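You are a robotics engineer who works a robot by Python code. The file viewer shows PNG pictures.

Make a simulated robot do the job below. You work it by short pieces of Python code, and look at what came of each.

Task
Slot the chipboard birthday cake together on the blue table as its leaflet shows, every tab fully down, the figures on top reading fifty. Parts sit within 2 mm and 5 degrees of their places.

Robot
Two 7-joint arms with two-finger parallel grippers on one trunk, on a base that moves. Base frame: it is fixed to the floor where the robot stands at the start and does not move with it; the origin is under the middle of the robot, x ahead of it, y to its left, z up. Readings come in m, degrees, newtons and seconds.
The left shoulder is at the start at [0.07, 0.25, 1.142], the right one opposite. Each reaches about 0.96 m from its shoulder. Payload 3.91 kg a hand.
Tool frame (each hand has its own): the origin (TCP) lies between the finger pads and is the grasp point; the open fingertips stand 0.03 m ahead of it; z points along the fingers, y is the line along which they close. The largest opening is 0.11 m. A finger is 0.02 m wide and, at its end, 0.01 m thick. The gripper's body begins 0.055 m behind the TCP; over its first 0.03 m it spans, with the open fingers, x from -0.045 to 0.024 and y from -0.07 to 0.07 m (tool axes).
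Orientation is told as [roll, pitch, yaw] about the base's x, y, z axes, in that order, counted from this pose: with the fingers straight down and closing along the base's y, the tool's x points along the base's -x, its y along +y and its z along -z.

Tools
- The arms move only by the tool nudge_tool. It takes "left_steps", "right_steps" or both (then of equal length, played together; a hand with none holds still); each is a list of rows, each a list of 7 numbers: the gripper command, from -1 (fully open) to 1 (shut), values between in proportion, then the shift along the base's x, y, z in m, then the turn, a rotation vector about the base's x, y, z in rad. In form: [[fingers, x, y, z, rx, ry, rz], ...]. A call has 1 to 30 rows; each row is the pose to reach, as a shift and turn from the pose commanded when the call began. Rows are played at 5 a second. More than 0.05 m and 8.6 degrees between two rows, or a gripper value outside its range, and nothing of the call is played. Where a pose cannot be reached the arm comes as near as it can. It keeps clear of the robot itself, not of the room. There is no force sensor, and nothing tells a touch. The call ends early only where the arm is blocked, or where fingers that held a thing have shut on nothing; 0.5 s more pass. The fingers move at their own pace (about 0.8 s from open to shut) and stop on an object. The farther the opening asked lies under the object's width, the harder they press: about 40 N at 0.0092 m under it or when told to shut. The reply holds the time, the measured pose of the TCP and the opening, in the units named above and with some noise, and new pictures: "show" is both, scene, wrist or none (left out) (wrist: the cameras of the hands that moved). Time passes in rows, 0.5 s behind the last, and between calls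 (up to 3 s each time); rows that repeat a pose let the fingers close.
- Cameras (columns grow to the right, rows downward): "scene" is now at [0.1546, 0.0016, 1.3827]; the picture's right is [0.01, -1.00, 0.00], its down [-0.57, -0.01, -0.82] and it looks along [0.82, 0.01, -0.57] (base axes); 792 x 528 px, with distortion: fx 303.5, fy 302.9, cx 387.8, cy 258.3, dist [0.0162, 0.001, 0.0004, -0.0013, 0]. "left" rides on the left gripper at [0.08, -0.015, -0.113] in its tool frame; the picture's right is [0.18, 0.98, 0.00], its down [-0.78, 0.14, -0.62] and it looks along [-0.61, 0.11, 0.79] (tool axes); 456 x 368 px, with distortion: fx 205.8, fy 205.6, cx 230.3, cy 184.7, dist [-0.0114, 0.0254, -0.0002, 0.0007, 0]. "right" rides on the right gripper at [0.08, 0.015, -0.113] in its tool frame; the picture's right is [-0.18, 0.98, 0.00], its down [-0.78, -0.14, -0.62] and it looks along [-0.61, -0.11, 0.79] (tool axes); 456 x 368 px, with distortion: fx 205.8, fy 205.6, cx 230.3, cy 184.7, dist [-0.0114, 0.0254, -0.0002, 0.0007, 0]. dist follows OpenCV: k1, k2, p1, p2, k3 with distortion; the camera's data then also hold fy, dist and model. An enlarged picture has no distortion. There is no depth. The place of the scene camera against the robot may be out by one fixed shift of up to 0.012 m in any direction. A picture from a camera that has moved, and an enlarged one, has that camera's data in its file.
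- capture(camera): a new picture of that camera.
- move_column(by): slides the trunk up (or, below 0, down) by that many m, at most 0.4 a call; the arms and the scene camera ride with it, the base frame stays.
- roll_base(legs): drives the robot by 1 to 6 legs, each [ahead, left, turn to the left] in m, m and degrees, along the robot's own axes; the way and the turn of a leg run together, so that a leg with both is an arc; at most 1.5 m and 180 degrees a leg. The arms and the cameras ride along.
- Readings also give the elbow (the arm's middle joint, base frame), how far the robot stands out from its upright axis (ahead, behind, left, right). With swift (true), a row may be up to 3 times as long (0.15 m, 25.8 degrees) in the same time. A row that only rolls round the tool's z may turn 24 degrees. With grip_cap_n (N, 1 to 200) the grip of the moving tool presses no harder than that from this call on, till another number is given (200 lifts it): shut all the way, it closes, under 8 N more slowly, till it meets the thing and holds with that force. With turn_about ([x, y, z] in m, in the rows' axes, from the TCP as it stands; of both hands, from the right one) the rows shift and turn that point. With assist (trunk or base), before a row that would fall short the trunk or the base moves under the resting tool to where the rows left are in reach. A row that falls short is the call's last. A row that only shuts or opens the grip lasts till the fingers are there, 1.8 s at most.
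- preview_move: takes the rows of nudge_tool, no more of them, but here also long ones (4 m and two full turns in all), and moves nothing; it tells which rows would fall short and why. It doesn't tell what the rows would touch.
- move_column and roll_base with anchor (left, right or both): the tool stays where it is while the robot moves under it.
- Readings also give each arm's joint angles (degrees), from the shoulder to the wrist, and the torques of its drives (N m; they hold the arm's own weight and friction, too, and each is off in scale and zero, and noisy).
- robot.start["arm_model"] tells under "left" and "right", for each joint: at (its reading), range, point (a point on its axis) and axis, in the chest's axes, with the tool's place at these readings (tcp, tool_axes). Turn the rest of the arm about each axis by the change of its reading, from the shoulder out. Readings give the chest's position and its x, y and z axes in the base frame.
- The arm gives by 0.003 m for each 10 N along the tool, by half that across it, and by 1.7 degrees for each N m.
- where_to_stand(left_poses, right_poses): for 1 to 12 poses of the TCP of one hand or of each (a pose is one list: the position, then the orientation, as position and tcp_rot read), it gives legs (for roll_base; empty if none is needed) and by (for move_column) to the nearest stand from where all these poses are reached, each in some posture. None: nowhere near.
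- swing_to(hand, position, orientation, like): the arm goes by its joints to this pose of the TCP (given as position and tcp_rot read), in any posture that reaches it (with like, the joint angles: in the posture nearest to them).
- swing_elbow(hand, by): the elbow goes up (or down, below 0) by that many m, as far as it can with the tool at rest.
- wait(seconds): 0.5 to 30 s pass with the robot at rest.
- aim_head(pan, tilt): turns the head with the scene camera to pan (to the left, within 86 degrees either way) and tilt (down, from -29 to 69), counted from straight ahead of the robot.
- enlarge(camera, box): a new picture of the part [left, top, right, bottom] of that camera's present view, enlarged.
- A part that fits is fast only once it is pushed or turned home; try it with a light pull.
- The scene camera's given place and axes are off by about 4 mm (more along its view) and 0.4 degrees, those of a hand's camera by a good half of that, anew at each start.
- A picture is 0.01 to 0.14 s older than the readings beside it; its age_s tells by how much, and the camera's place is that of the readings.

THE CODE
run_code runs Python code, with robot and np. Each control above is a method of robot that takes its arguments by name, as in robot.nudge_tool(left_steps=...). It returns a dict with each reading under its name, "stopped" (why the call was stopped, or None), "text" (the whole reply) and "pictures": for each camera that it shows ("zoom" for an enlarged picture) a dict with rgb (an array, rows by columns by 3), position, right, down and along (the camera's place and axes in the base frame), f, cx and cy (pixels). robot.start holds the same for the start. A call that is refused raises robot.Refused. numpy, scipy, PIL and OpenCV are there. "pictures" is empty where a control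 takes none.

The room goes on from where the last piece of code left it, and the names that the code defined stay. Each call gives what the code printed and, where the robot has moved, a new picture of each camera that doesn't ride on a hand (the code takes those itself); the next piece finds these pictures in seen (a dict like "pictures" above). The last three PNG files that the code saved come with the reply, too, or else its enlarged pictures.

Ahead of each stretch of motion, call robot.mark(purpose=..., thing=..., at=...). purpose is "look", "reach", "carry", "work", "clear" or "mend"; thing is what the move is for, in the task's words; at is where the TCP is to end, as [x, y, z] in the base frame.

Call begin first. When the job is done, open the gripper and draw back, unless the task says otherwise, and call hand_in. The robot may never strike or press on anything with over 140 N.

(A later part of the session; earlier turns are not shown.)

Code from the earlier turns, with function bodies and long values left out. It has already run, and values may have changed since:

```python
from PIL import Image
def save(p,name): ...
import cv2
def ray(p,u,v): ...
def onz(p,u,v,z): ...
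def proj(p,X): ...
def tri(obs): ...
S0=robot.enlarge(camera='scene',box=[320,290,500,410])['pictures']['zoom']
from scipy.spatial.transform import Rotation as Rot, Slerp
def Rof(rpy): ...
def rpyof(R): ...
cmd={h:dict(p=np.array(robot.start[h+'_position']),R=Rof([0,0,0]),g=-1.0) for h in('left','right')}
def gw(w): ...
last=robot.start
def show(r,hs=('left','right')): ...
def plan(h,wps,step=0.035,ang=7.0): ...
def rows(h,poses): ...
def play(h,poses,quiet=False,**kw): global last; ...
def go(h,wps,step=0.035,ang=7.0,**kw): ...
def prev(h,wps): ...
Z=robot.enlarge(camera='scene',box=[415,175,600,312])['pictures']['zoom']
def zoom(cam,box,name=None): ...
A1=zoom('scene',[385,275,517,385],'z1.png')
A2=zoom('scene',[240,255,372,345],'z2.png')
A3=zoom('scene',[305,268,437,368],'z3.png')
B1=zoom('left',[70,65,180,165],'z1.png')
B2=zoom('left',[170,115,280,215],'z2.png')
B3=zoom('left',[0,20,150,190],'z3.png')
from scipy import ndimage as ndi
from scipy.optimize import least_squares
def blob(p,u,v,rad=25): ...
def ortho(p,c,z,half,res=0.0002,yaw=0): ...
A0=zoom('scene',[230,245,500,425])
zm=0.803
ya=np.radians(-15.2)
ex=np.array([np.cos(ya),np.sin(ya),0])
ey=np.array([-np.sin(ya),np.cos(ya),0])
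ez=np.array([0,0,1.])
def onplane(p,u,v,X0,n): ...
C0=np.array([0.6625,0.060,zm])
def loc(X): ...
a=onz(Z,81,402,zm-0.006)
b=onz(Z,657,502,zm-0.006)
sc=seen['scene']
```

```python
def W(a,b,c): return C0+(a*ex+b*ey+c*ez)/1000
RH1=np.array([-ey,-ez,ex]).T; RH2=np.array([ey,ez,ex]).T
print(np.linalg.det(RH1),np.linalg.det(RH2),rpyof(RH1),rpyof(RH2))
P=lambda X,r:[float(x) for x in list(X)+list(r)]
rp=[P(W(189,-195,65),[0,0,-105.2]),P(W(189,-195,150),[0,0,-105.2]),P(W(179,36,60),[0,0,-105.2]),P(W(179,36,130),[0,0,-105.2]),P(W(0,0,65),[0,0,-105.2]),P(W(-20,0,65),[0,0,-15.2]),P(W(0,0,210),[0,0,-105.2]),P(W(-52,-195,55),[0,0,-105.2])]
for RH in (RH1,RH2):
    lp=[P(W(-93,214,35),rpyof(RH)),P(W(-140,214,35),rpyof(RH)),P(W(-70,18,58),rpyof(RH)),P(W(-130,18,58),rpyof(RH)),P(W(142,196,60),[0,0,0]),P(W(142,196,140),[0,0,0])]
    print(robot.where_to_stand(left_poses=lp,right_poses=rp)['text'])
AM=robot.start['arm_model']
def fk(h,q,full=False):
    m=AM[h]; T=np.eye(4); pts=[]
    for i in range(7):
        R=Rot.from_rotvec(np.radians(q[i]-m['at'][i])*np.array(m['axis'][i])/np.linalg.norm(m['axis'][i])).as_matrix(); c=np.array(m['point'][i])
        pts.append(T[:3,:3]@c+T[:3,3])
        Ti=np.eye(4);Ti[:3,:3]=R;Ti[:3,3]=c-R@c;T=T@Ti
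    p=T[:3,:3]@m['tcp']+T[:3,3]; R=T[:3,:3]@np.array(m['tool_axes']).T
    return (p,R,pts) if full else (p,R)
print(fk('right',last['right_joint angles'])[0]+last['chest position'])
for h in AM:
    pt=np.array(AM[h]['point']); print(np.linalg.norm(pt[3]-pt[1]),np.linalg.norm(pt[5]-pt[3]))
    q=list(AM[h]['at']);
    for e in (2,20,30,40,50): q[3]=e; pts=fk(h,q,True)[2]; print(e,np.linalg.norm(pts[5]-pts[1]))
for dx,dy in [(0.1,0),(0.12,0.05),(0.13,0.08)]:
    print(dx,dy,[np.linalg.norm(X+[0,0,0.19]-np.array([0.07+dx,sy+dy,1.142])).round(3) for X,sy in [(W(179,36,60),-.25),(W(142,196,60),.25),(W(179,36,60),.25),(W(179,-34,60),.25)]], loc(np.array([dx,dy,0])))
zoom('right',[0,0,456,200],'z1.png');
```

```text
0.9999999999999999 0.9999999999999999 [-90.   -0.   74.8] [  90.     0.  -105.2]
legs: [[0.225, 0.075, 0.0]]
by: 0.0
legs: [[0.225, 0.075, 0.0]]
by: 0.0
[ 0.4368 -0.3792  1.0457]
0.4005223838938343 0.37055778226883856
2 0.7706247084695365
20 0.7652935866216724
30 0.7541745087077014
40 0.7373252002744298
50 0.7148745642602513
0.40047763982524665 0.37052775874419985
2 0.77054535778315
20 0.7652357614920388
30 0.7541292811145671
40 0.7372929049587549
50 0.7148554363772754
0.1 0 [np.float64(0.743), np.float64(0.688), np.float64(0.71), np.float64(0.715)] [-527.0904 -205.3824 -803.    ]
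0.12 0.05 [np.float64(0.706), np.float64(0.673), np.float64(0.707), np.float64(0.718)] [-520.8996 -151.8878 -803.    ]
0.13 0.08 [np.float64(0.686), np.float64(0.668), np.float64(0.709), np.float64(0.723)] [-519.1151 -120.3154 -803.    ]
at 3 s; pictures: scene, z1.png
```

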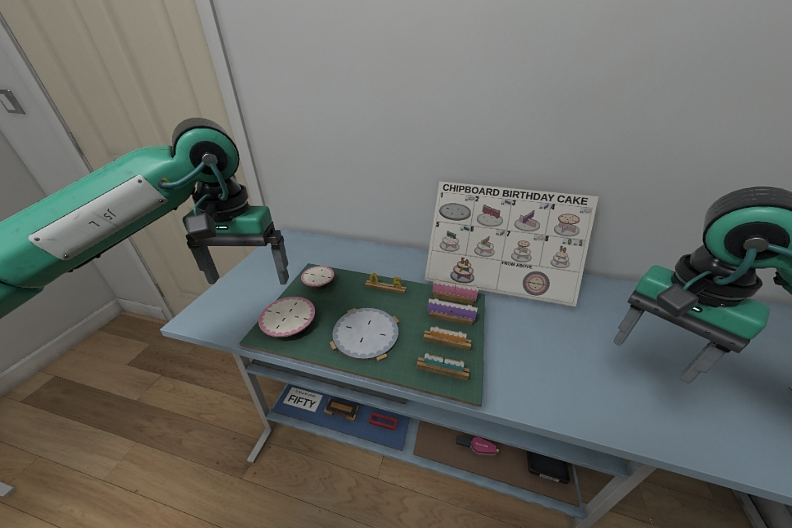

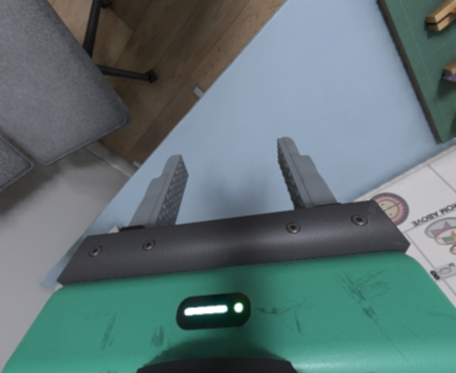

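```python
def ik(h,p,R,q0,chest,wq=1e-4):
    rg=np.array(AM[h]['range']); q0=np.clip(np.array(q0,float),rg[:,0]+1.01,rg[:,1]-1.01)
    def f(q):
        a,b=fk(h,q); return np.r_[(a+chest-p)*10,Rot.from_matrix(b@R.T).as_rotvec()*2,(q-q0)*wq]
    r=least_squares(f,q0,bounds=(rg[:,0]+1,rg[:,1]-1)); return r.x,np.linalg.norm(r.fun[:6]),fk(h,r.x,True)[2][3]+chest
ch=np.array([0.1447,0.06,1.1415])
for q in rp:
    x,e,el=ik('right',np.array(q[:3]),Rof(q[3:]),last['right_joint angles'],ch); print(np.round(q,3),x.round(0),round(e,3),el.round(2))
rng=np.random.default_rng(0)
for RH in (RH1,RH2):
  print(rpyof(RH))
  for X in (W(-140,214,35),W(-70,18,58)):
    sols=[]
    for k in range(8):
        q0=np.array(last['left_joint angles'])+(rng.normal(0,40,7) if k else 0)
        x,e,el=ik('left',X,RH,q0,ch)
        if e<0.01: print('  ',X.round(2),x.round(0),el.round(2))
# gripper body from the right hand camera + scene
G=zoom('scene',[600,260,792,390]); Gr=zoom('right',[0,0,456,368])
Rt=Rof(last['right_tcp_rot']); pt=np.array(last['right_position'])
for a,b in [((175,166),(359,220)),((248,199),(293,228)),((447,290),(149,245)),((540,332),(96,251)),((133,168),(380,202)),((566,371),(77,233))]:
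    X,e=tri([(G,*a),(Gr,*b)]); print(Rt.T@(X-pt),e)
```

```text
[   0.794   -0.178    0.868    0.       0.    -105.2  ] [  77.   40.  -83.   86. -100.   88.  -29.] 0.0 [ 0.52 -0.43  1.07]
[   0.794   -0.178    0.953    0.       0.    -105.2  ] [ 84.  40. -82.  88. -94.  95. -28.] 0.0 [ 0.53 -0.43  1.11]
[   0.845    0.048    0.863    0.       0.    -105.2  ] [  79.    9.  -86.   61. -100.   88.  -23.] 0.0 [ 0.6  -0.23  1.07]
[   0.845    0.048    0.933    0.       0.    -105.2  ] [ 85.   9. -84.  63. -96.  92. -22.] 0.0 [ 0.61 -0.24  1.11]
[   0.662    0.06     0.868    0.       0.    -105.2  ] [  74.   19.  -83.  100. -105.   94.    5.] 0.0 [ 0.58 -0.3   1.04]
[  0.643   0.065   0.868   0.      0.    -15.2  ] [  78.   19.  -89.  103. -102.   90.  -81.] 0.0 [ 0.59 -0.3   1.06]
[   0.662    0.06     1.013    0.       0.    -105.2  ] [ 91.  19. -83. 101. -87.  97.   8.] 0.0 [ 0.6  -0.3   1.15]
[   0.561   -0.115    0.858    0.       0.    -105.2  ] [  67.   48.  -82.  129. -107.   93.    4.] 0.0 [ 0.47 -0.47  1.04]
[-90.   -0.   74.8]
   [0.58 0.3  0.84] [  13.   66.  -69.  130.  -69.  -55. -157.] [0.26 0.67 0.97]
   [0.58 0.3  0.84] [ -30.   17.   -2.  130. -148.    9. -108.] [0.04 0.43 0.8 ]
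   [0.58 0.3  0.84] [ -30.   10.    2.  130. -124.   15. -135.] [0.03 0.38 0.79]
   [0.58 0.3  0.84] [ -21.   49.  -26.  130.  -69.  -30. -171.] [0.13 0.61 0.88]
   [0.58 0.3  0.84] [ -23.  -22.   22.  130. -110.   47. -166.] [0.08 0.17 0.79]
   [0.58 0.3  0.84] [  29.   68.  -87.  130.  -68.  -61. -154.] [0.29 0.67 0.99]
   [0.58 0.3  0.84] [ -30.    9.    3.  130. -123.   15. -136.] [0.03 0.38 0.79]
   [0.58 0.3  0.84] [  40.   67. -100.  130.  -67.  -65. -152.] [0.32 0.67 1.01]
   [0.6  0.1  0.86] [ -29.  -22.  -17.  126. -152.   19. -144.] [0.05 0.15 0.81]
   [0.6  0.1  0.86] [  57.   30. -112.  126.  -46.  -91. -169.] [0.5  0.5  0.94]
   [0.6  0.1  0.86] [ -28.  -18.  -19.  126. -163.   17. -131.] [0.05 0.18 0.8 ]
   [0.6  0.1  0.86] [  54.   31. -110.  126.  -47.  -89. -171.] [0.49 0.5  0.93]
   [0.6  0.1  0.86] [  54.   31. -110.  126.  -47.  -89. -171.] [0.49 0.5  0.93]
   [0.6  0.1  0.86] [ -29.  -22.  -17.  126. -152.   19. -144.] [0.05 0.15 0.81]
   [0.6  0.1  0.86] [ -29.  -21.  -18.  126. -155.   18. -140.] [0.05 0.16 0.81]
   [0.6  0.1  0.86] [ -29.  -22.  -17.  126. -152.   19. -144.] [0.05 0.15 0.81]
[  90.     0.  -105.2]
   [0.58 0.3  0.84] [-29.  27.  -7. 130. -32.  -9. -39.] [0.06 0.49 0.82]
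   [0.58 0.3  0.84] [-29.  24.  -5. 130. -11.  -8. -61.] [0.05 0.47 0.81]
   [0.58 0.3  0.84] [  37.   68.  -96.  130.  112.   64. -153.] [0.31 0.67 1.  ]
[ 0.0213  0.0472 -0.0618] [2.1, 2.1]
[ 0.0093  0.0271 -0.0533] [1.3, 1.3]
[ 0.0268 -0.0234 -0.0659] [2.6, 2.6]
[ 0.0272 -0.0433 -0.0662] [2.5, 2.5]
[ 0.0225  0.0567 -0.0554] [2.5, 2.5]
[ 0.0308 -0.052  -0.0602] [2.2, 2.2]
at 3 s; pictures: 032_zoom.png, 033_zoom.png
```

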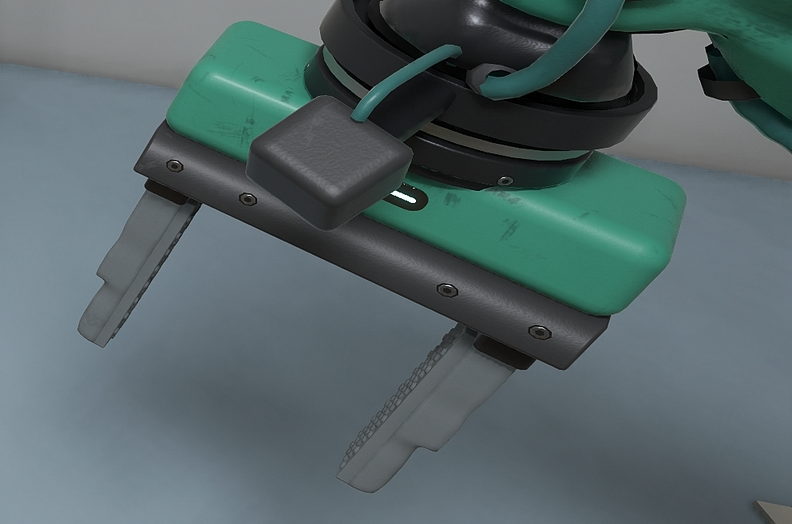

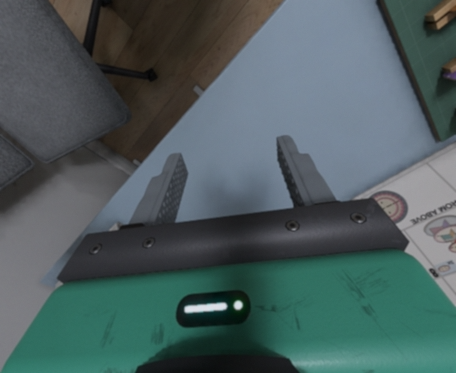

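```python
d=np.array([0.11,0.04,0])
prev('right',[(np.array(q[:3])-d,q[3:],None) for q in rp]);
def Rz(a): return Rot.from_euler('z',a,degrees=True).as_matrix()
for RH in (RH1,RH2):
  for th in (0,-20):
    R=Rz(th)@RH
    prev('left',[(W(-160,230,150)-d,R,None),(W(-140,230,35)-d,R,None),(W(-93,214,35)-d,R,None),(W(-93,214,85)-d,R,None),(W(-70,18,85)-d,R,None),(W(-70,18,58)-d,R,None),(W(-120,28,58)-d,R,None)]);
prev('left',[(W(142,196,140)-d,[0,0,-15],None),(W(142,196,60)-d,[0,0,-15],None)]);
```

```text
every row is in reach
left hand would fall short: row 5, 6, 7 (row 5: the arm would meet the robot's body; short by 0.062 m and 0.0 degrees; another posture of the arm reaches the last pose; with assist the robot looks for a place from which the rows are in reach)
left hand would fall short: row 1 (row 1: joint 5 at its end (1 is at the shoulder); short by 0.034 m and 20.0 degrees; another posture of the arm reaches the last pose; with assist the robot looks for a place from which the rows are in reach)
left hand would fall short: row 1, 2, 3, 4, 5, 6, 7 (row 1: joint 4 at its end (1 is at the shoulder); short by 0.073 m and 55.0 degrees; another posture of the arm reaches the last pose; with assist the robot looks for a place from which the rows are in reach)
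left hand would fall short: row 1, 2, 3, 4, 5, 6, 7 (row 1: joint 4 at its end (1 is at the shoulder); short by 0.078 m and 65.0 degrees; another posture of the arm reaches the last pose; with assist the robot looks for a place from which the rows are in reach)
every row is in reach
at 3 s; pictures: scene
```

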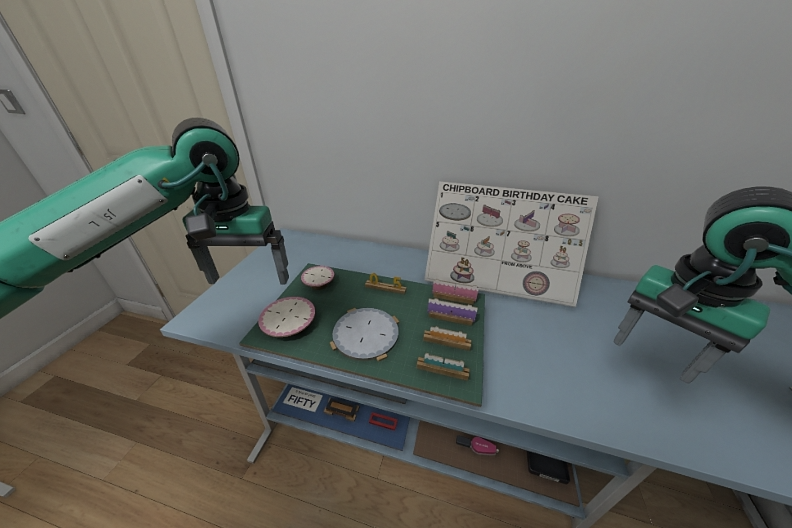

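```python
prev('right',[(np.array(q[:3]),q[3:],None) for q in [rp[1],rp[0],rp[1],rp[4],rp[5],rp[6],rp[7]]]);
for d in (np.zeros(3),np.array([0.11,0.04,0])):
  print(d)
  for th in (0,-10,-20,-30):
    R=Rz(th)@RH1
    prev('left',[(W(-160,230,150)-d,R,None),(W(-140,230,35)-d,R,None),(W(-93,214,35)-d,R,None),(W(-93,214,85)-d,R,None),(W(-70,18,85)-d,R,None),(W(-70,18,58)-d,R,None),(W(-120,28,58)-d,R,None)]);
ch=np.array(last['chest position'])
for q in rp:
    x,e,el=ik('right',np.array(q[:3]),Rof(q[3:]),last['right_joint angles'],ch); print(np.round(q,3),x.round(0),round(e,3),el.round(2))
```

```text
every row is in reach
[0. 0. 0.]
left hand would fall short: row 5 (row 5: the arm would meet the robot's body; short by 0.023 m and 0.0 degrees; another posture of the arm reaches the last pose; with assist the robot looks for a place from which the rows are in reach)
every row is in reach
every row is in reach
every row is in reach
[0.11 0.04 0.  ]
left hand would fall short: row 5, 6, 7 (row 5: the arm would meet the robot's body; short by 0.062 m and 0.0 degrees; another posture of the arm reaches the last pose; with assist the robot looks for a place from which the rows are in reach)
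every row is in reach
left hand would fall short: row 1 (row 1: joint 5 at its end (1 is at the shoulder); short by 0.034 m and 20.0 degrees; another posture of the arm reaches the last pose; with assist the robot looks for a place from which the rows are in reach)
left hand would fall short: row 1 (row 1: joint 7 at its end (1 is at the shoulder); short by 0.032 m and 18.0 degrees; another posture of the arm reaches the last pose; with assist the robot looks for a place from which the rows are in reach)
[   0.794   -0.178    0.868    0.       0.    -105.2  ] [ 82.  15. -86.  43. -97.  86. -47.] 0.0 [ 0.46 -0.33  1.09]
[   0.794   -0.178    0.953    0.       0.    -105.2  ] [ 88.  16. -84.  45. -95.  92. -46.] 0.0 [ 0.46 -0.34  1.13]
[   0.845    0.048    0.863    0.       0.    -105.2  ] [  82.  -18.  -81.    6. -102.   75.  -51.] 0.467 [ 0.44 -0.11  1.1 ]
[   0.845    0.048    0.933    0.       0.    -105.2  ] [  87.  -18.  -75.    6. -106.   81.  -51.] 0.432 [ 0.44 -0.11  1.13]
[   0.662    0.06     0.868    0.       0.    -105.2  ] [  79.    3.  -86.   64. -101.   89.  -14.] 0.0 [ 0.46 -0.25  1.07]
[  0.643   0.065   0.868   0.      0.    -15.2  ] [  81.    4.  -89.   68.  -99.   87. -100.] 0.0 [ 0.47 -0.26  1.08]
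[   0.662    0.06     1.013    0.       0.    -105.2  ] [ 92.   3. -83.  65. -91.  97. -13.] 0.0 [ 0.47 -0.25  1.16]
[   0.561   -0.115    0.858    0.       0.    -105.2  ] [  73.   33.  -83.  102. -104.   91.   -7.] 0.0 [ 0.4  -0.45  1.05]
at 3 s; pictures: scene
```

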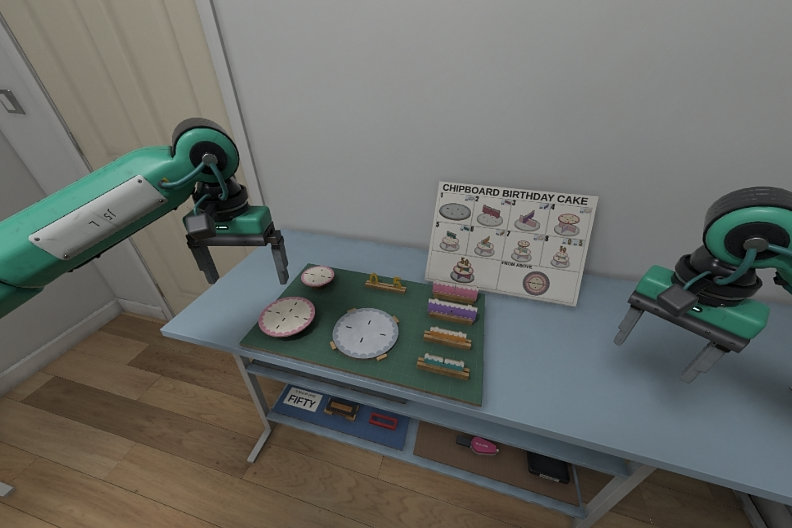

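```python
import copy
stops=[]
def stop(name):
    d=dict(name=name,cmd=copy.deepcopy(cmd),r={k:v for k,v in last.items() if k not in('pictures','text')},pics={}); stops.append(d); return d
def zat(cam,X,wpx=None,name=None,key=None):
    base=robot.capture(camera=cam)['pictures'][cam]; H,Wd=base['rgb'].shape[:2]
    u,v=proj(base,X)[0] if len(X)==3 else X
    w=wpx or Wd/6; h=w*H/Wd
    u=np.clip(u,w/2,Wd-w/2); v=np.clip(v,h/2,H-h/2)
    p=zoom(cam,[u-w/2,v-h/2,u+w/2,v+h/2],name); p['cam']=cam; p['stop']=len(stops)-1
    if key: stops[-1]['pics'][key]=p
    return p
st=stop('aside')
for p in (A0,A1,A2,A3,G): p['cam']='scene';p['stop']=0
for p in (B1,B2,B3): p['cam']='left';p['stop']=0
Gr['cam']='right';Gr['stop']=0
robot.mark(purpose='reach',thing='pink wall',at=list(map(float,W(189,-195,65))))
r=go('right',[(W(120,-205,190),[0,0,-95],gw(0.04))])
st=stop('way1')
p=zat('right',(228,184),456,'z1.png','full')
```

```text
t 6.1 stopped None chest [0.0064, 0.0, 1.1387]
  right [0.7223, -0.1708, 0.9926] [0.1, -0.1, -95.1] w 0.0397 | cmd [ 0.7246 -0.1693  0.993 ] [  0.   0. -95.] 
     q [90.2, 26.3, -83.0, 70.1, -92.5, 96.5, -41.2] tq [28.13, -0.64, 8.14, -0.36, -0.37, 0.01, -0.09] elb [0.4365, -0.4119, 1.1422]
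at 6 s; pictures: scene, z1.png
```

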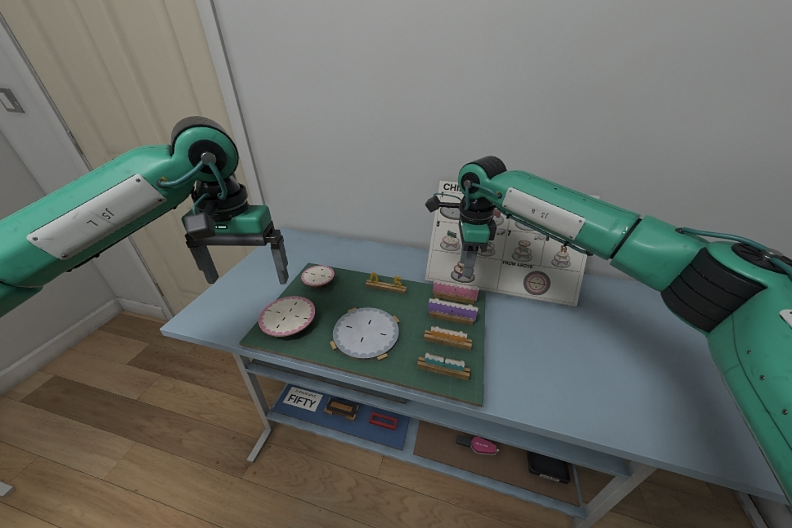

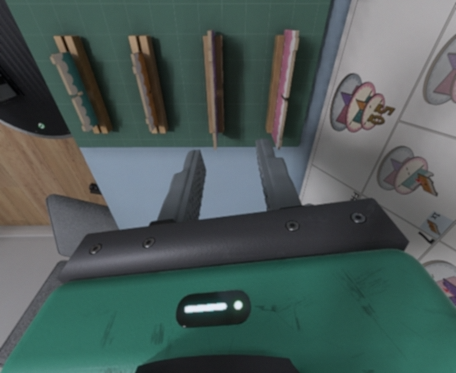

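```python
import time,os,glob
def mosaic(cam,box,k=3.0,key=None):
    base=robot.capture(camera=cam)['pictures'][cam]; H,Wd=base['rgb'].shape[:2]
    tw,th=Wd/k,H/k; l,t,r_,b=box
    nx=max(1,int(np.ceil((r_-l-tw)/(tw*0.88)))+1); ny=max(1,int(np.ceil((b-t-th)/(th*0.88)))+1)
    out={q:base[q] for q in('position','right','down','along')}; out.update(f=base['f']*k,cx=(base['cx']-l)*k,cy=(base['cy']-t)*k,cam=cam,stop=len(stops)-1)
    w,h=int((r_-l)*k),int((b-t)*k); acc=np.zeros((h,w,3),np.float32); ws=np.zeros((h,w),np.float32)
    for x in np.linspace(l,max(l,r_-tw),nx):
        for y in np.linspace(t,max(t,b-th),ny):
            x=min(x,Wd-tw);y=min(y,H-th)
            p=zoom(cam,[x,y,x+tw,y+th]); s_=out['f']/p['f']
            M=np.array([[s_,0,out['cx']-s_*p['cx']],[0,s_,out['cy']-s_*p['cy']]])
            hh,ww=p['rgb'].shape[:2]; wt=np.minimum.outer(np.minimum(np.arange(hh),np.arange(hh)[::-1]),np.minimum(np.arange(ww),np.arange(ww)[::-1])).astype(np.float32); wt=np.clip(wt-2,0,20)
            wt=cv2.warpAffine(wt,M,(w,h)); acc+=cv2.warpAffine(p['rgb'].astype(np.float32),M,(w,h),flags=cv2.INTER_CUBIC)*wt[...,None]; ws+=wt
    out['rgb']=np.clip(acc/np.maximum(ws,1e-6)[...,None],0,255).astype(np.uint8)
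    if key: stops[-1]['pics'][key]=out
    return out
t0=time.time()
M1=mosaic('right',[10,0,400,260],4,'right'); MS1=mosaic('scene',[235,225,500,410],6,'scene'); ML1=mosaic('left',[0,0,330,260],4,'left')
print(time.time()-t0)
save(M1,'z1.png'); save(MS1,'z2.png')
o=ortho(MS1,W(60,0,0),0.8015,0.29,0.0004,-15.2).astype(float)
green=(o[...,1]>o[...,0]*1.25)&(o[...,1]>o[...,2]*1.05); green=ndi.binary_erosion(ndi.binary_closing(green,iterations=2),iterations=6)
g=o.mean(2); hp=(g-ndi.gaussian_filter(g,3))*green
from scipy.signal import find_peaks
n=len(g); t=(np.arange(n)-n/2+.5)*0.4
for ax,c in ((1,60),(0,0)):
    pr=hp.sum(ax)/np.maximum(green.sum(ax),50); pk,_=find_peaks(pr,height=0.8,distance=20); print((c-t[pk]).round(1),pr[pk].round(1))
```

```text
24.405099391937256
[220.8 195.2 170.  144.4 118.8  93.2  68.   42.4  16.8  -8.8 -34.  -59.6 -84.8] [4.1 4.2 4.6 5.  5.3 4.5 5.4 5.8 6.5 6.9 6.1 7.4 8. ]
[ 269.2  244.   218.4  193.2  167.2  142.   116.4   90.8   65.2   40.    14.4  -11.2  -36.4  -61.6  -87.6 -112.8 -138.4 -164.  -189.6 -214.8 -240.4 -266.
 -277.2] [ 5.4  5.8  5.   6.   3.3  6.3  4.4  9.3  4.9  9.1  4.7 11.6  7.   8.1  6.7 11.3  5.6 10.3  4.9 10.3  4.4 11.7  0.9]
at 6 s; pictures: z1.png, z2.png
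```

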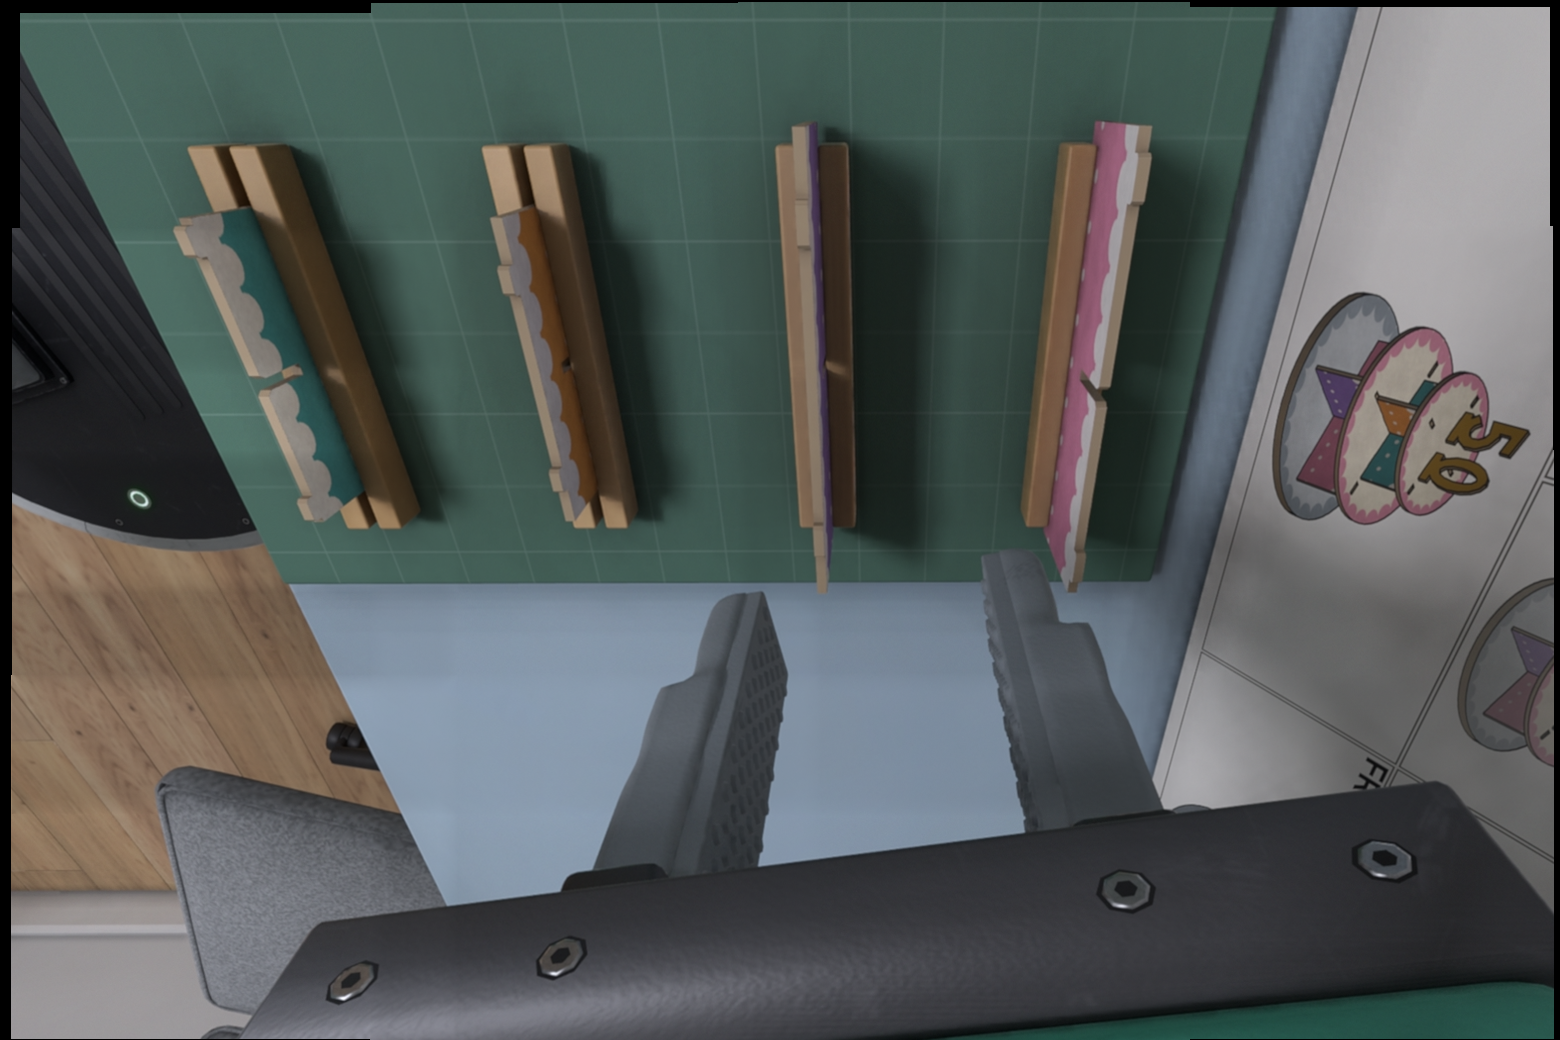

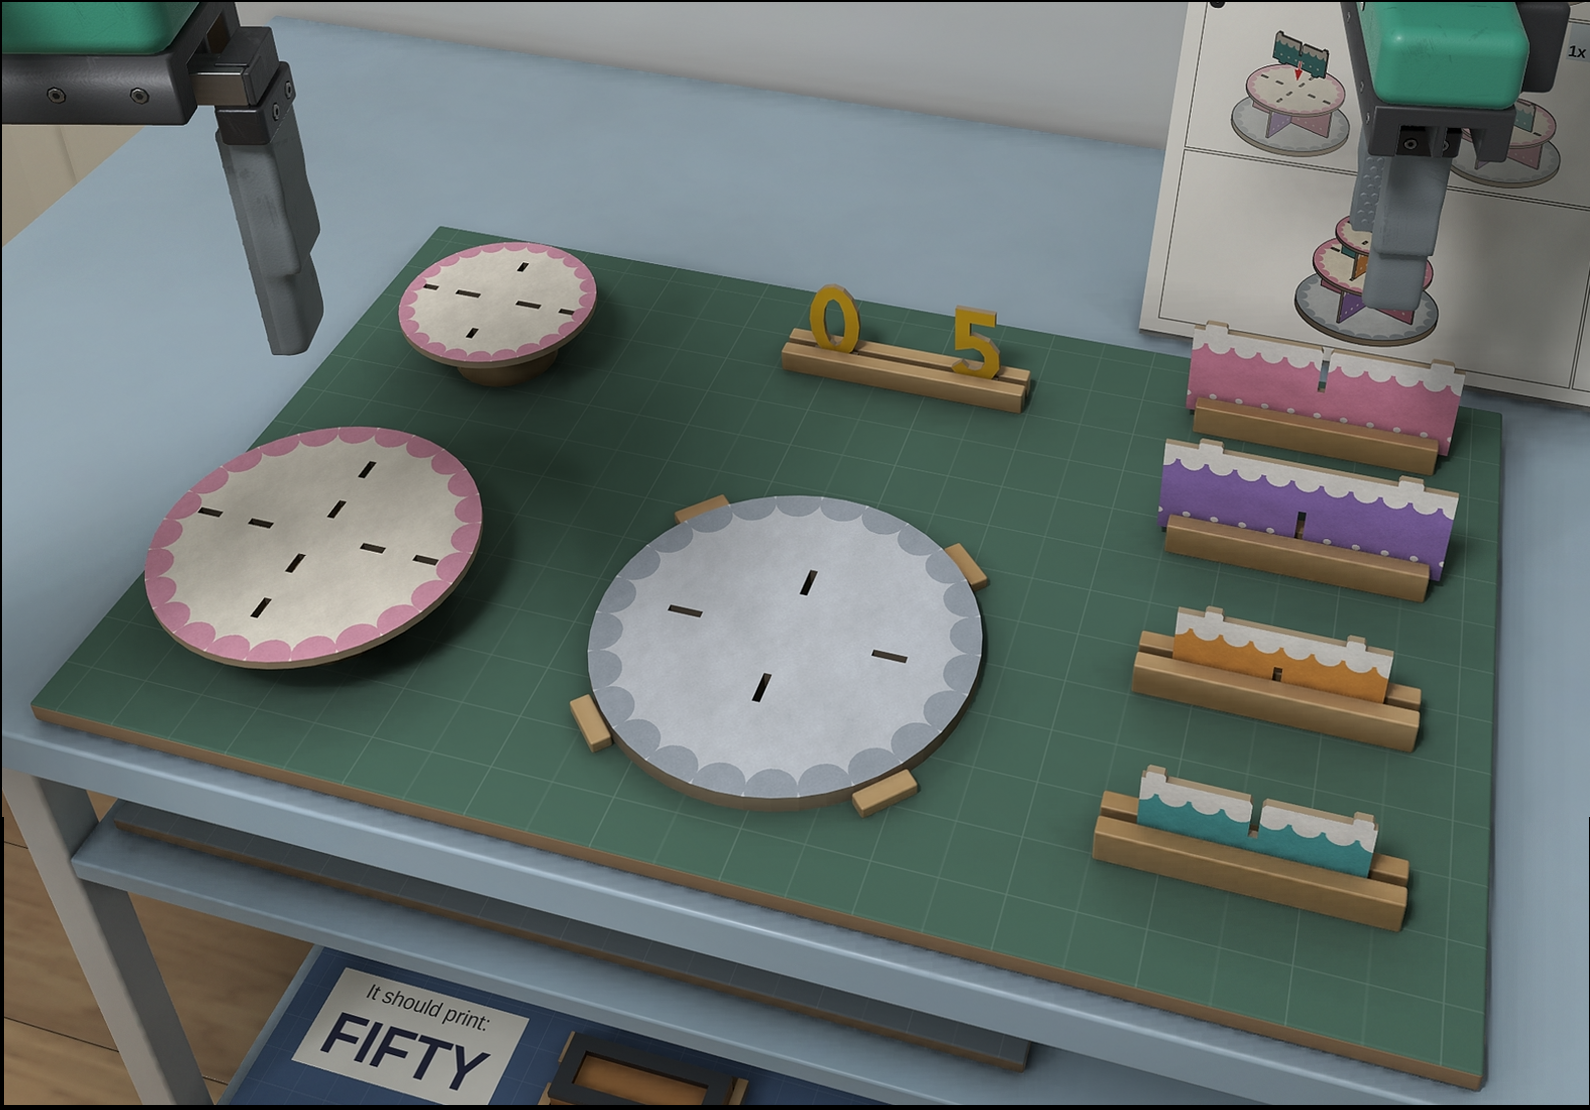

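```python
GP=25.5; G0=np.array([-8.7,14.4])
RM=np.array([ex,ey,ez]).T; CM=np.array([0.6625,0.060,0.8015])   # mat frame -> base
def camR(p):
    U,_,V=np.linalg.svd(np.array([p['right'],p['down'],p['along']]).T); return U@V
def withpose(p,pos,R):
    q=dict(p); q.update(position=np.array(pos),right=R[:,0],down=R[:,1],along=R[:,2]); return q
def tomat(p): return withpose(p,RM.T@(np.array(p['position'])-CM)*1000,RM.T@camR(p))
def gridobs(q,search):
    rgb=cv2.GaussianBlur(q['rgb'].astype(np.float32),(0,0),1.0); g=np.log(rgb.mean(2)+3)
    b=cv2.GaussianBlur(rgb,(0,0),1.5)
    green=((b[...,1]>b[...,0]*1.14)&(b[...,1]>b[...,2]*1.04)&(b[...,1]<b[...,0]*1.9)).astype(np.float32)
    obs=[]; t=np.arange(-search-1.5,search+1.51,0.05); sl=np.linspace(-3.5,3.5,21)
    for ax in (0,1):
        for i in range(-12,12):
            c=G0[ax]+GP*i
            for j in range(-12,12):
                for fr in (0.22,0.5,0.78):
                    s_=G0[1-ax]+GP*(j+fr); X0=np.zeros(3); X0[ax]=c; X0[1-ax]=s_
                    if not(-103<X0[0]<226 and abs(X0[1])<274): continue
                    if (X0-q['position'])@q['along']<30: continue
                    u,v=proj(q,X0)[0]
                    if not(5<u<g.shape[1]-5 and 5<v<g.shape[0]-5): continue
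                    X=np.zeros((len(sl),len(t),3)); X[...,ax]=c+t[None]; X[...,1-ax]=s_+sl[:,None]
                    uv=proj(q,X.reshape(-1,3)).reshape(len(sl),len(t),2).astype(np.float32)
                    if cv2.remap(green,uv[...,0],uv[...,1],cv2.INTER_NEAREST).mean()<0.995: continue
                    pr=ndi.map_coordinates(g,[uv[...,1],uv[...,0]],order=1).mean(0)
                    d=-ndi.gaussian_filter1d(pr-pr.mean(),9,order=2,mode='nearest')*81
                    k=np.argmax(d[28:-28])+28
                    if d[k]<0.006 or k in(28,len(d)-29): continue
                    X0[ax]=c+t[k]+0.05*0.5*(d[k-1]-d[k+1])/(d[k-1]-2*d[k]+d[k+1])
                    obs.append((*proj(q,X0)[0],ax,c))
    return np.array(obs)
def gridfit(p,q=None,verbose=True):
    q=tomat(p) if q is None else withpose(p,q['position'],camR(q))
    for search,fs in ((9,0.7),(2,0.2),(0.8,0.1)):
        ob=gridobs(q,search); R0_=camR(q); p0=q['position']
        dc=np.stack([(ob[:,0]-q['cx'])/q['f'],(ob[:,1]-q['cy'])/q['f'],np.ones(len(ob))],1)
        def f(x):
            d=dc@(Rot.from_rotvec(x[3:]/300).as_matrix()@R0_).T; o=p0+x[:3]; X=o-d*(o[2]/d[:,2])[:,None]
            return np.r_[X[np.arange(len(ob)),ob[:,2].astype(int)]-ob[:,3],x*0.003]
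        r=least_squares(f,np.zeros(6),loss='soft_l1',f_scale=fs)
        r=least_squares(f,r.x,loss='cauchy',f_scale=fs)
        q=withpose(q,p0+r.x[:3],Rot.from_rotvec(r.x[3:]/300).as_matrix()@R0_)
    n0=tomat(p); q['nom']={k:p[k] for k in('position','right','down','along')}
    if verbose: print(p['cam'],'n',len(ob),'med res %.3f'%np.median(abs(r.fun)),'pos',q['position'].round(2),'dpos',(q['position']-n0['position']).round(2),'drot',np.degrees(Rot.from_matrix(camR(q)@camR(n0).T).as_rotvec()).round(2))
    return q
m1=gridfit(M1); ms1=gridfit(MS1); ml1=gridfit(ML1); a0=gridfit(A0)
stops[-1]['fit']=dict(right=m1,scene=ms1,left=ml1)
def both(X,ps,rad=(22,16)):
    return tri([(p,*blob(p,*proj(p,np.array(X,float))[0],r_)) for p,r_ in zip(ps,rad)])
for X in [(0,-44,10),(-29,0,10),(29,0,10),(-23,146,36),(-23,246,36),(-64,196,36),(18,196,36),(115,196,36)]: 
    X,e=both(X,(ms1,ml1)); print(X.round(2),e[0]/1000)
```

```text
right n 328 med res 0.025 pos [ 126.61 -129.1   292.42] dpos [  8.75  -5.38 -10.28] drot [ 0.03 -0.1   0.19]
scene n 841 med res 0.051 pos [-474.31 -189.45  579.16] dpos [-0.27 -0.14  0.36] drot [-0.03 -0.    0.04]
left n 564 med res 0.069 pos [-217.67  121.67  388.44] dpos [  6.93   2.9  -10.86] drot [-0.08  0.29 -0.12]
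scene n 323 med res 0.076 pos [-476.8  -191.3   579.89] dpos [-1.55 -0.31 -0.51] drot [-0.04 -0.11  0.03]
[  1.84 -43.48   9.32] 0.12179999999999999
[-27.1    1.02   8.41] 0.3287
[31.76  1.09  8.05] 0.0132
[-22.31 146.75  34.12] 0.0012
[-22.22 247.24  34.  ] 0.0259
[-63.39 197.1   34.02] 0.0586
[ 18.88 196.97  34.11] 0.0233
[116.05 196.8   34.31] 0.0264
at 6 s; pictures: none, as the robot has not moved
```

```python
GP=25.4; G0=np.array([-10.86,13.3])
def refit(p): 
    q=withpose(p,(p['position']-[2.2,1.05,0])*25.4/25.5,camR(p)); return q
CM=CM+RM@np.array([-0.0057,0.0023,0.0119])
m1=gridfit(M1,refit(m1)); ms1=gridfit(MS1,refit(ms1)); ml1=gridfit(ML1,refit(ml1))
stops[-1]['fit']=dict(right=m1,scene=ms1,left=ml1)
def planeview(p,O,a,b,ra,rb,res=0.1,tick=5,name=None,polys=(),gam=1.0):
    """view of plane O+s*a+t*b; s runs ra[0]->ra[1] left to right, t rb[0]->rb[1] top to bottom"""
    O,a,b=[np.array(x,float) for x in(O,a,b)]
    s_=np.arange(ra[0],ra[1],res*np.sign(ra[1]-ra[0])); t=np.arange(rb[0],rb[1],res*np.sign(rb[1]-rb[0]))
    X=O+s_[None,:,None]*a+t[:,None,None]*b
    uv=proj(p,X.reshape(-1,3)).reshape(len(t),len(s_),2).astype(np.float32)
    im=cv2.remap(p['rgb'],uv[...,0],uv[...,1],cv2.INTER_CUBIC)
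    if gam!=1: im=(255*(im/255.)**gam).astype(np.uint8)
    im=np.ascontiguousarray(im)
    if tick:
        ss=np.arange(np.ceil(min(ra)/tick),max(ra)/tick)*tick; tt=np.arange(np.ceil(min(rb)/tick),max(rb)/tick)*tick
        for x in ss:
            u=int(round(abs(x-ra[0])/res))
            if x%(2*tick)==0: cv2.putText(im,'%d'%x,(u-8,12),0,0.4,(255,255,0),1)
            for y in tt: cv2.circle(im,(u,int(round(abs(y-rb[0])/res))),1,(255,0,0),-1)
        for y in tt: cv2.putText(im,'%d'%y,(2,int(round(abs(y-rb[0])/res))+4),0,0.4,(255,255,0),1)
    if name: Image.fromarray(im).save(name)
    return im
for nm,a,b in [('pink',(1136.5,153),(1207,324)),('pink2',(1068,590),(1454,367)),('purple',(795,202),(1201,444)),('orange',(498,267),(1206,611)),('teal',(174,228),(1146,770))]:
    X,e=tri([(m1,*a),(ms1,*b)]); print(nm,X.round(2),e[0]/1000)
planeview(m1,(0,0,54),(0,1,0),(1,0,0),(-125,-265),(200,95),name='z1.png');
```

```text
right n 335 med res 0.025 pos [ 123.92 -129.64  291.27] dpos [ 0.36 -3.61  0.47] drot [ 0.03 -0.1   0.19]
scene n 860 med res 0.052 pos [-474.65 -189.76  576.89] dpos [-6.3   1.86  9.99] drot [-0.03 -0.    0.04]
left n 569 med res 0.069 pos [-219.02  120.15  386.91] dpos [-0.12  3.68 -0.49] drot [-0.08  0.29 -0.12]
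pink [ 183.52 -140.37   58.93] 0.22619999999999998
pink2 [ 182.4  -250.35   60.31] 0.9612
purple [ 104.14 -149.73   57.92] 0.1335
orange [  24.4  -164.88   45.19] 0.0251
teal [ -55.48 -155.72   45.34] 0.2506
at 6 s; pictures: z1.png
```

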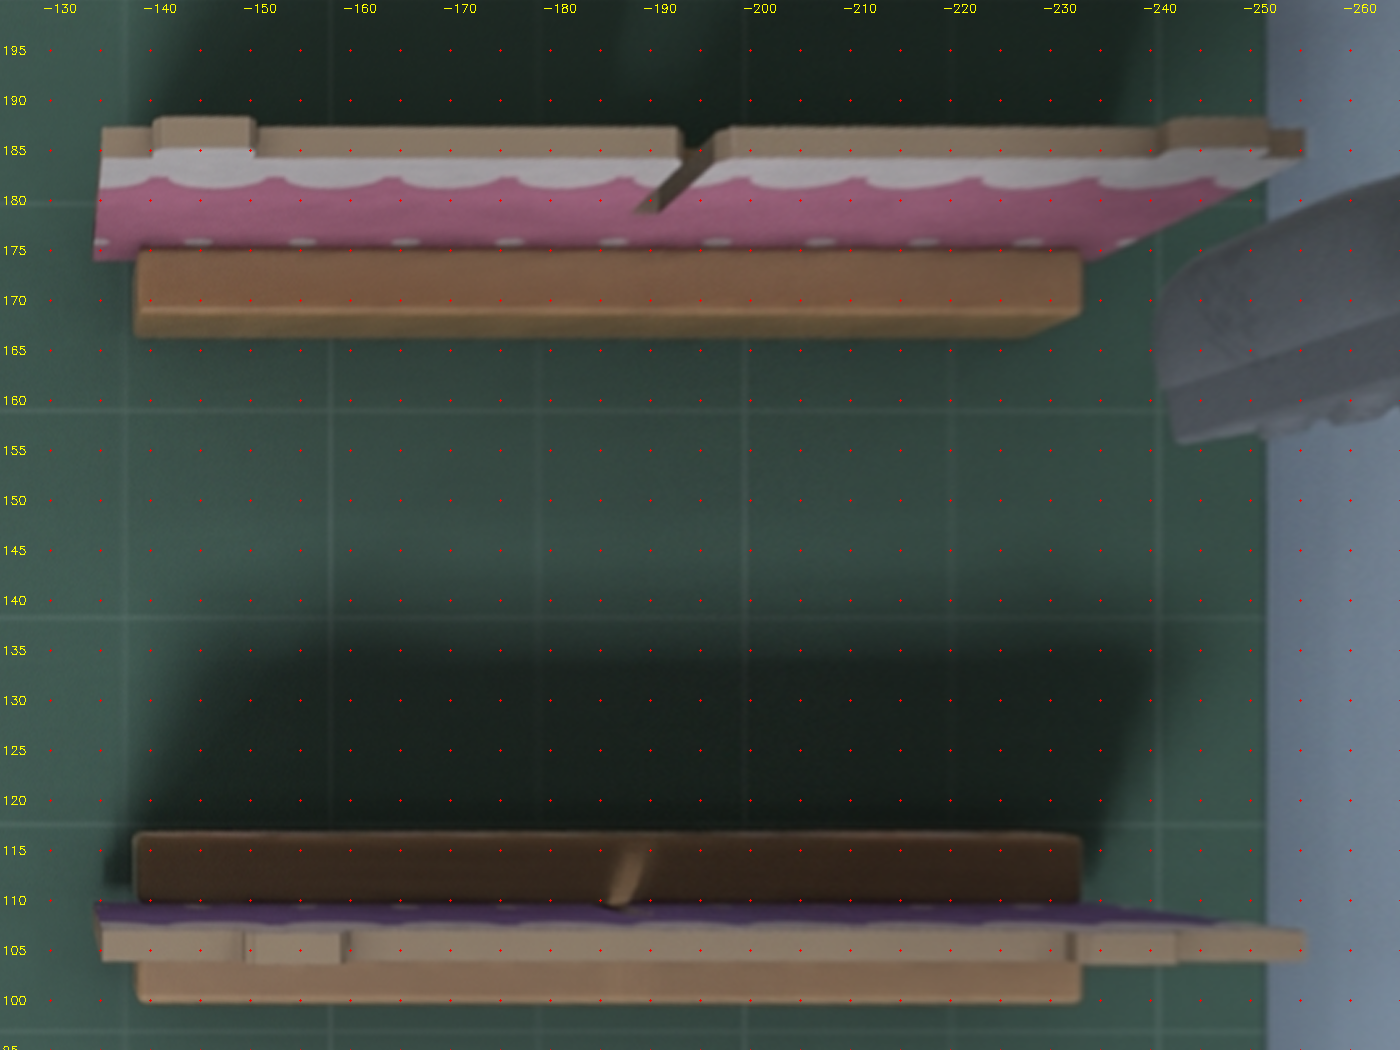

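```python
def crop(p,u,v,w,h,k=3,name=None,gam=1.0):
    im=p['rgb'][int(v-h/2):int(v+h/2),int(u-w/2):int(u+w/2)]; im=cv2.resize(im,None,fx=k,fy=k,interpolation=cv2.INTER_CUBIC); im=(255*(im/255.)**gam).astype(np.uint8)
    u0,v0=int(u-w/2),int(v-h/2)
    for x in range(-(-u0//20)*20,u0+w,20):
        cv2.putText(im,str(x),(int((x-u0+.5)*k)-12,12),0,0.4,(255,255,0),1)
        for y in range(-(-v0//20)*20,v0+h,20): cv2.circle(im,(int((x-u0+.5)*k),int((y-v0+.5)*k)),1,(255,0,0),-1)
    for y in range(-(-v0//20)*20,v0+h,20): cv2.putText(im,str(y),(0,int((y-v0+.5)*k)+4),0,0.4,(255,255,0),1)
    if name: Image.fromarray(im).save(name)
    return im
crop(m1,870,610,400,180,3,'z1.png',0.8)
Rt=RM.T@Rof(last['right_tcp_rot'])
scr=[blob(m1,*q,22) for q in [(352,982),(561,957),(1126,889),(1384,859)]]
D=np.array([Rt.T@ray(m1,*q)[1] for q in scr]); D/=np.hypot(D[:,0],D[:,2])[:,None]; print(scr,D,(D[0]+D[3])/2,(D[1]+D[2])/2)
D=np.array([Rt.T@ray(m1,*q)[1] for q in [(763,592),(982,557)]]); D/=np.hypot(D[:,0],D[:,2])[:,None]; print(D, D*39.7/(D[1,1]-D[0,1]), D*159)
print(tri([(m1,724,596),(ms1,1365,303)]))
planeview(ms1,(184.1,0,0),(0,1,0),(0,0,1),(-125,-265),(65,0),name='z2.png');
planeview(ms1,(0,0,8),(0,1,0),(1,0,0),(60,-60),(42,-42),name='z3.png');
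```

```text
[(np.float64(350.4608378870674), np.float64(979.8849822644041)), (np.float64(562.8481182795699), np.float64(957.4184876864377)), (np.float64(1125.4275860888615), np.float64(888.3083624289724)), (np.float64(1384.2798780672294), np.float64(857.7224365374724))] [[-0.7625 -0.8313  0.647 ]
 [-0.7647 -0.5409  0.6444]
 [-0.7628  0.1518  0.6466]
 [-0.7629  0.4378  0.6465]] [-0.7627 -0.1967  0.6467] [-0.7638 -0.1946  0.6455]
[[-0.4408 -0.2237  0.8976]
 [-0.4418  0.0425  0.8971]] [[-65.7238 -33.3599 133.8353]
 [-65.8803   6.3401 133.7584]] [[-70.0867 -35.5743 142.7195]
 [-70.2535   6.761  142.6375]]
(array([  94.5565, -204.7316,  151.5923]), [373.6, 373.6])
at 6 s; pictures: z1.png, z2.png, z3.png
```

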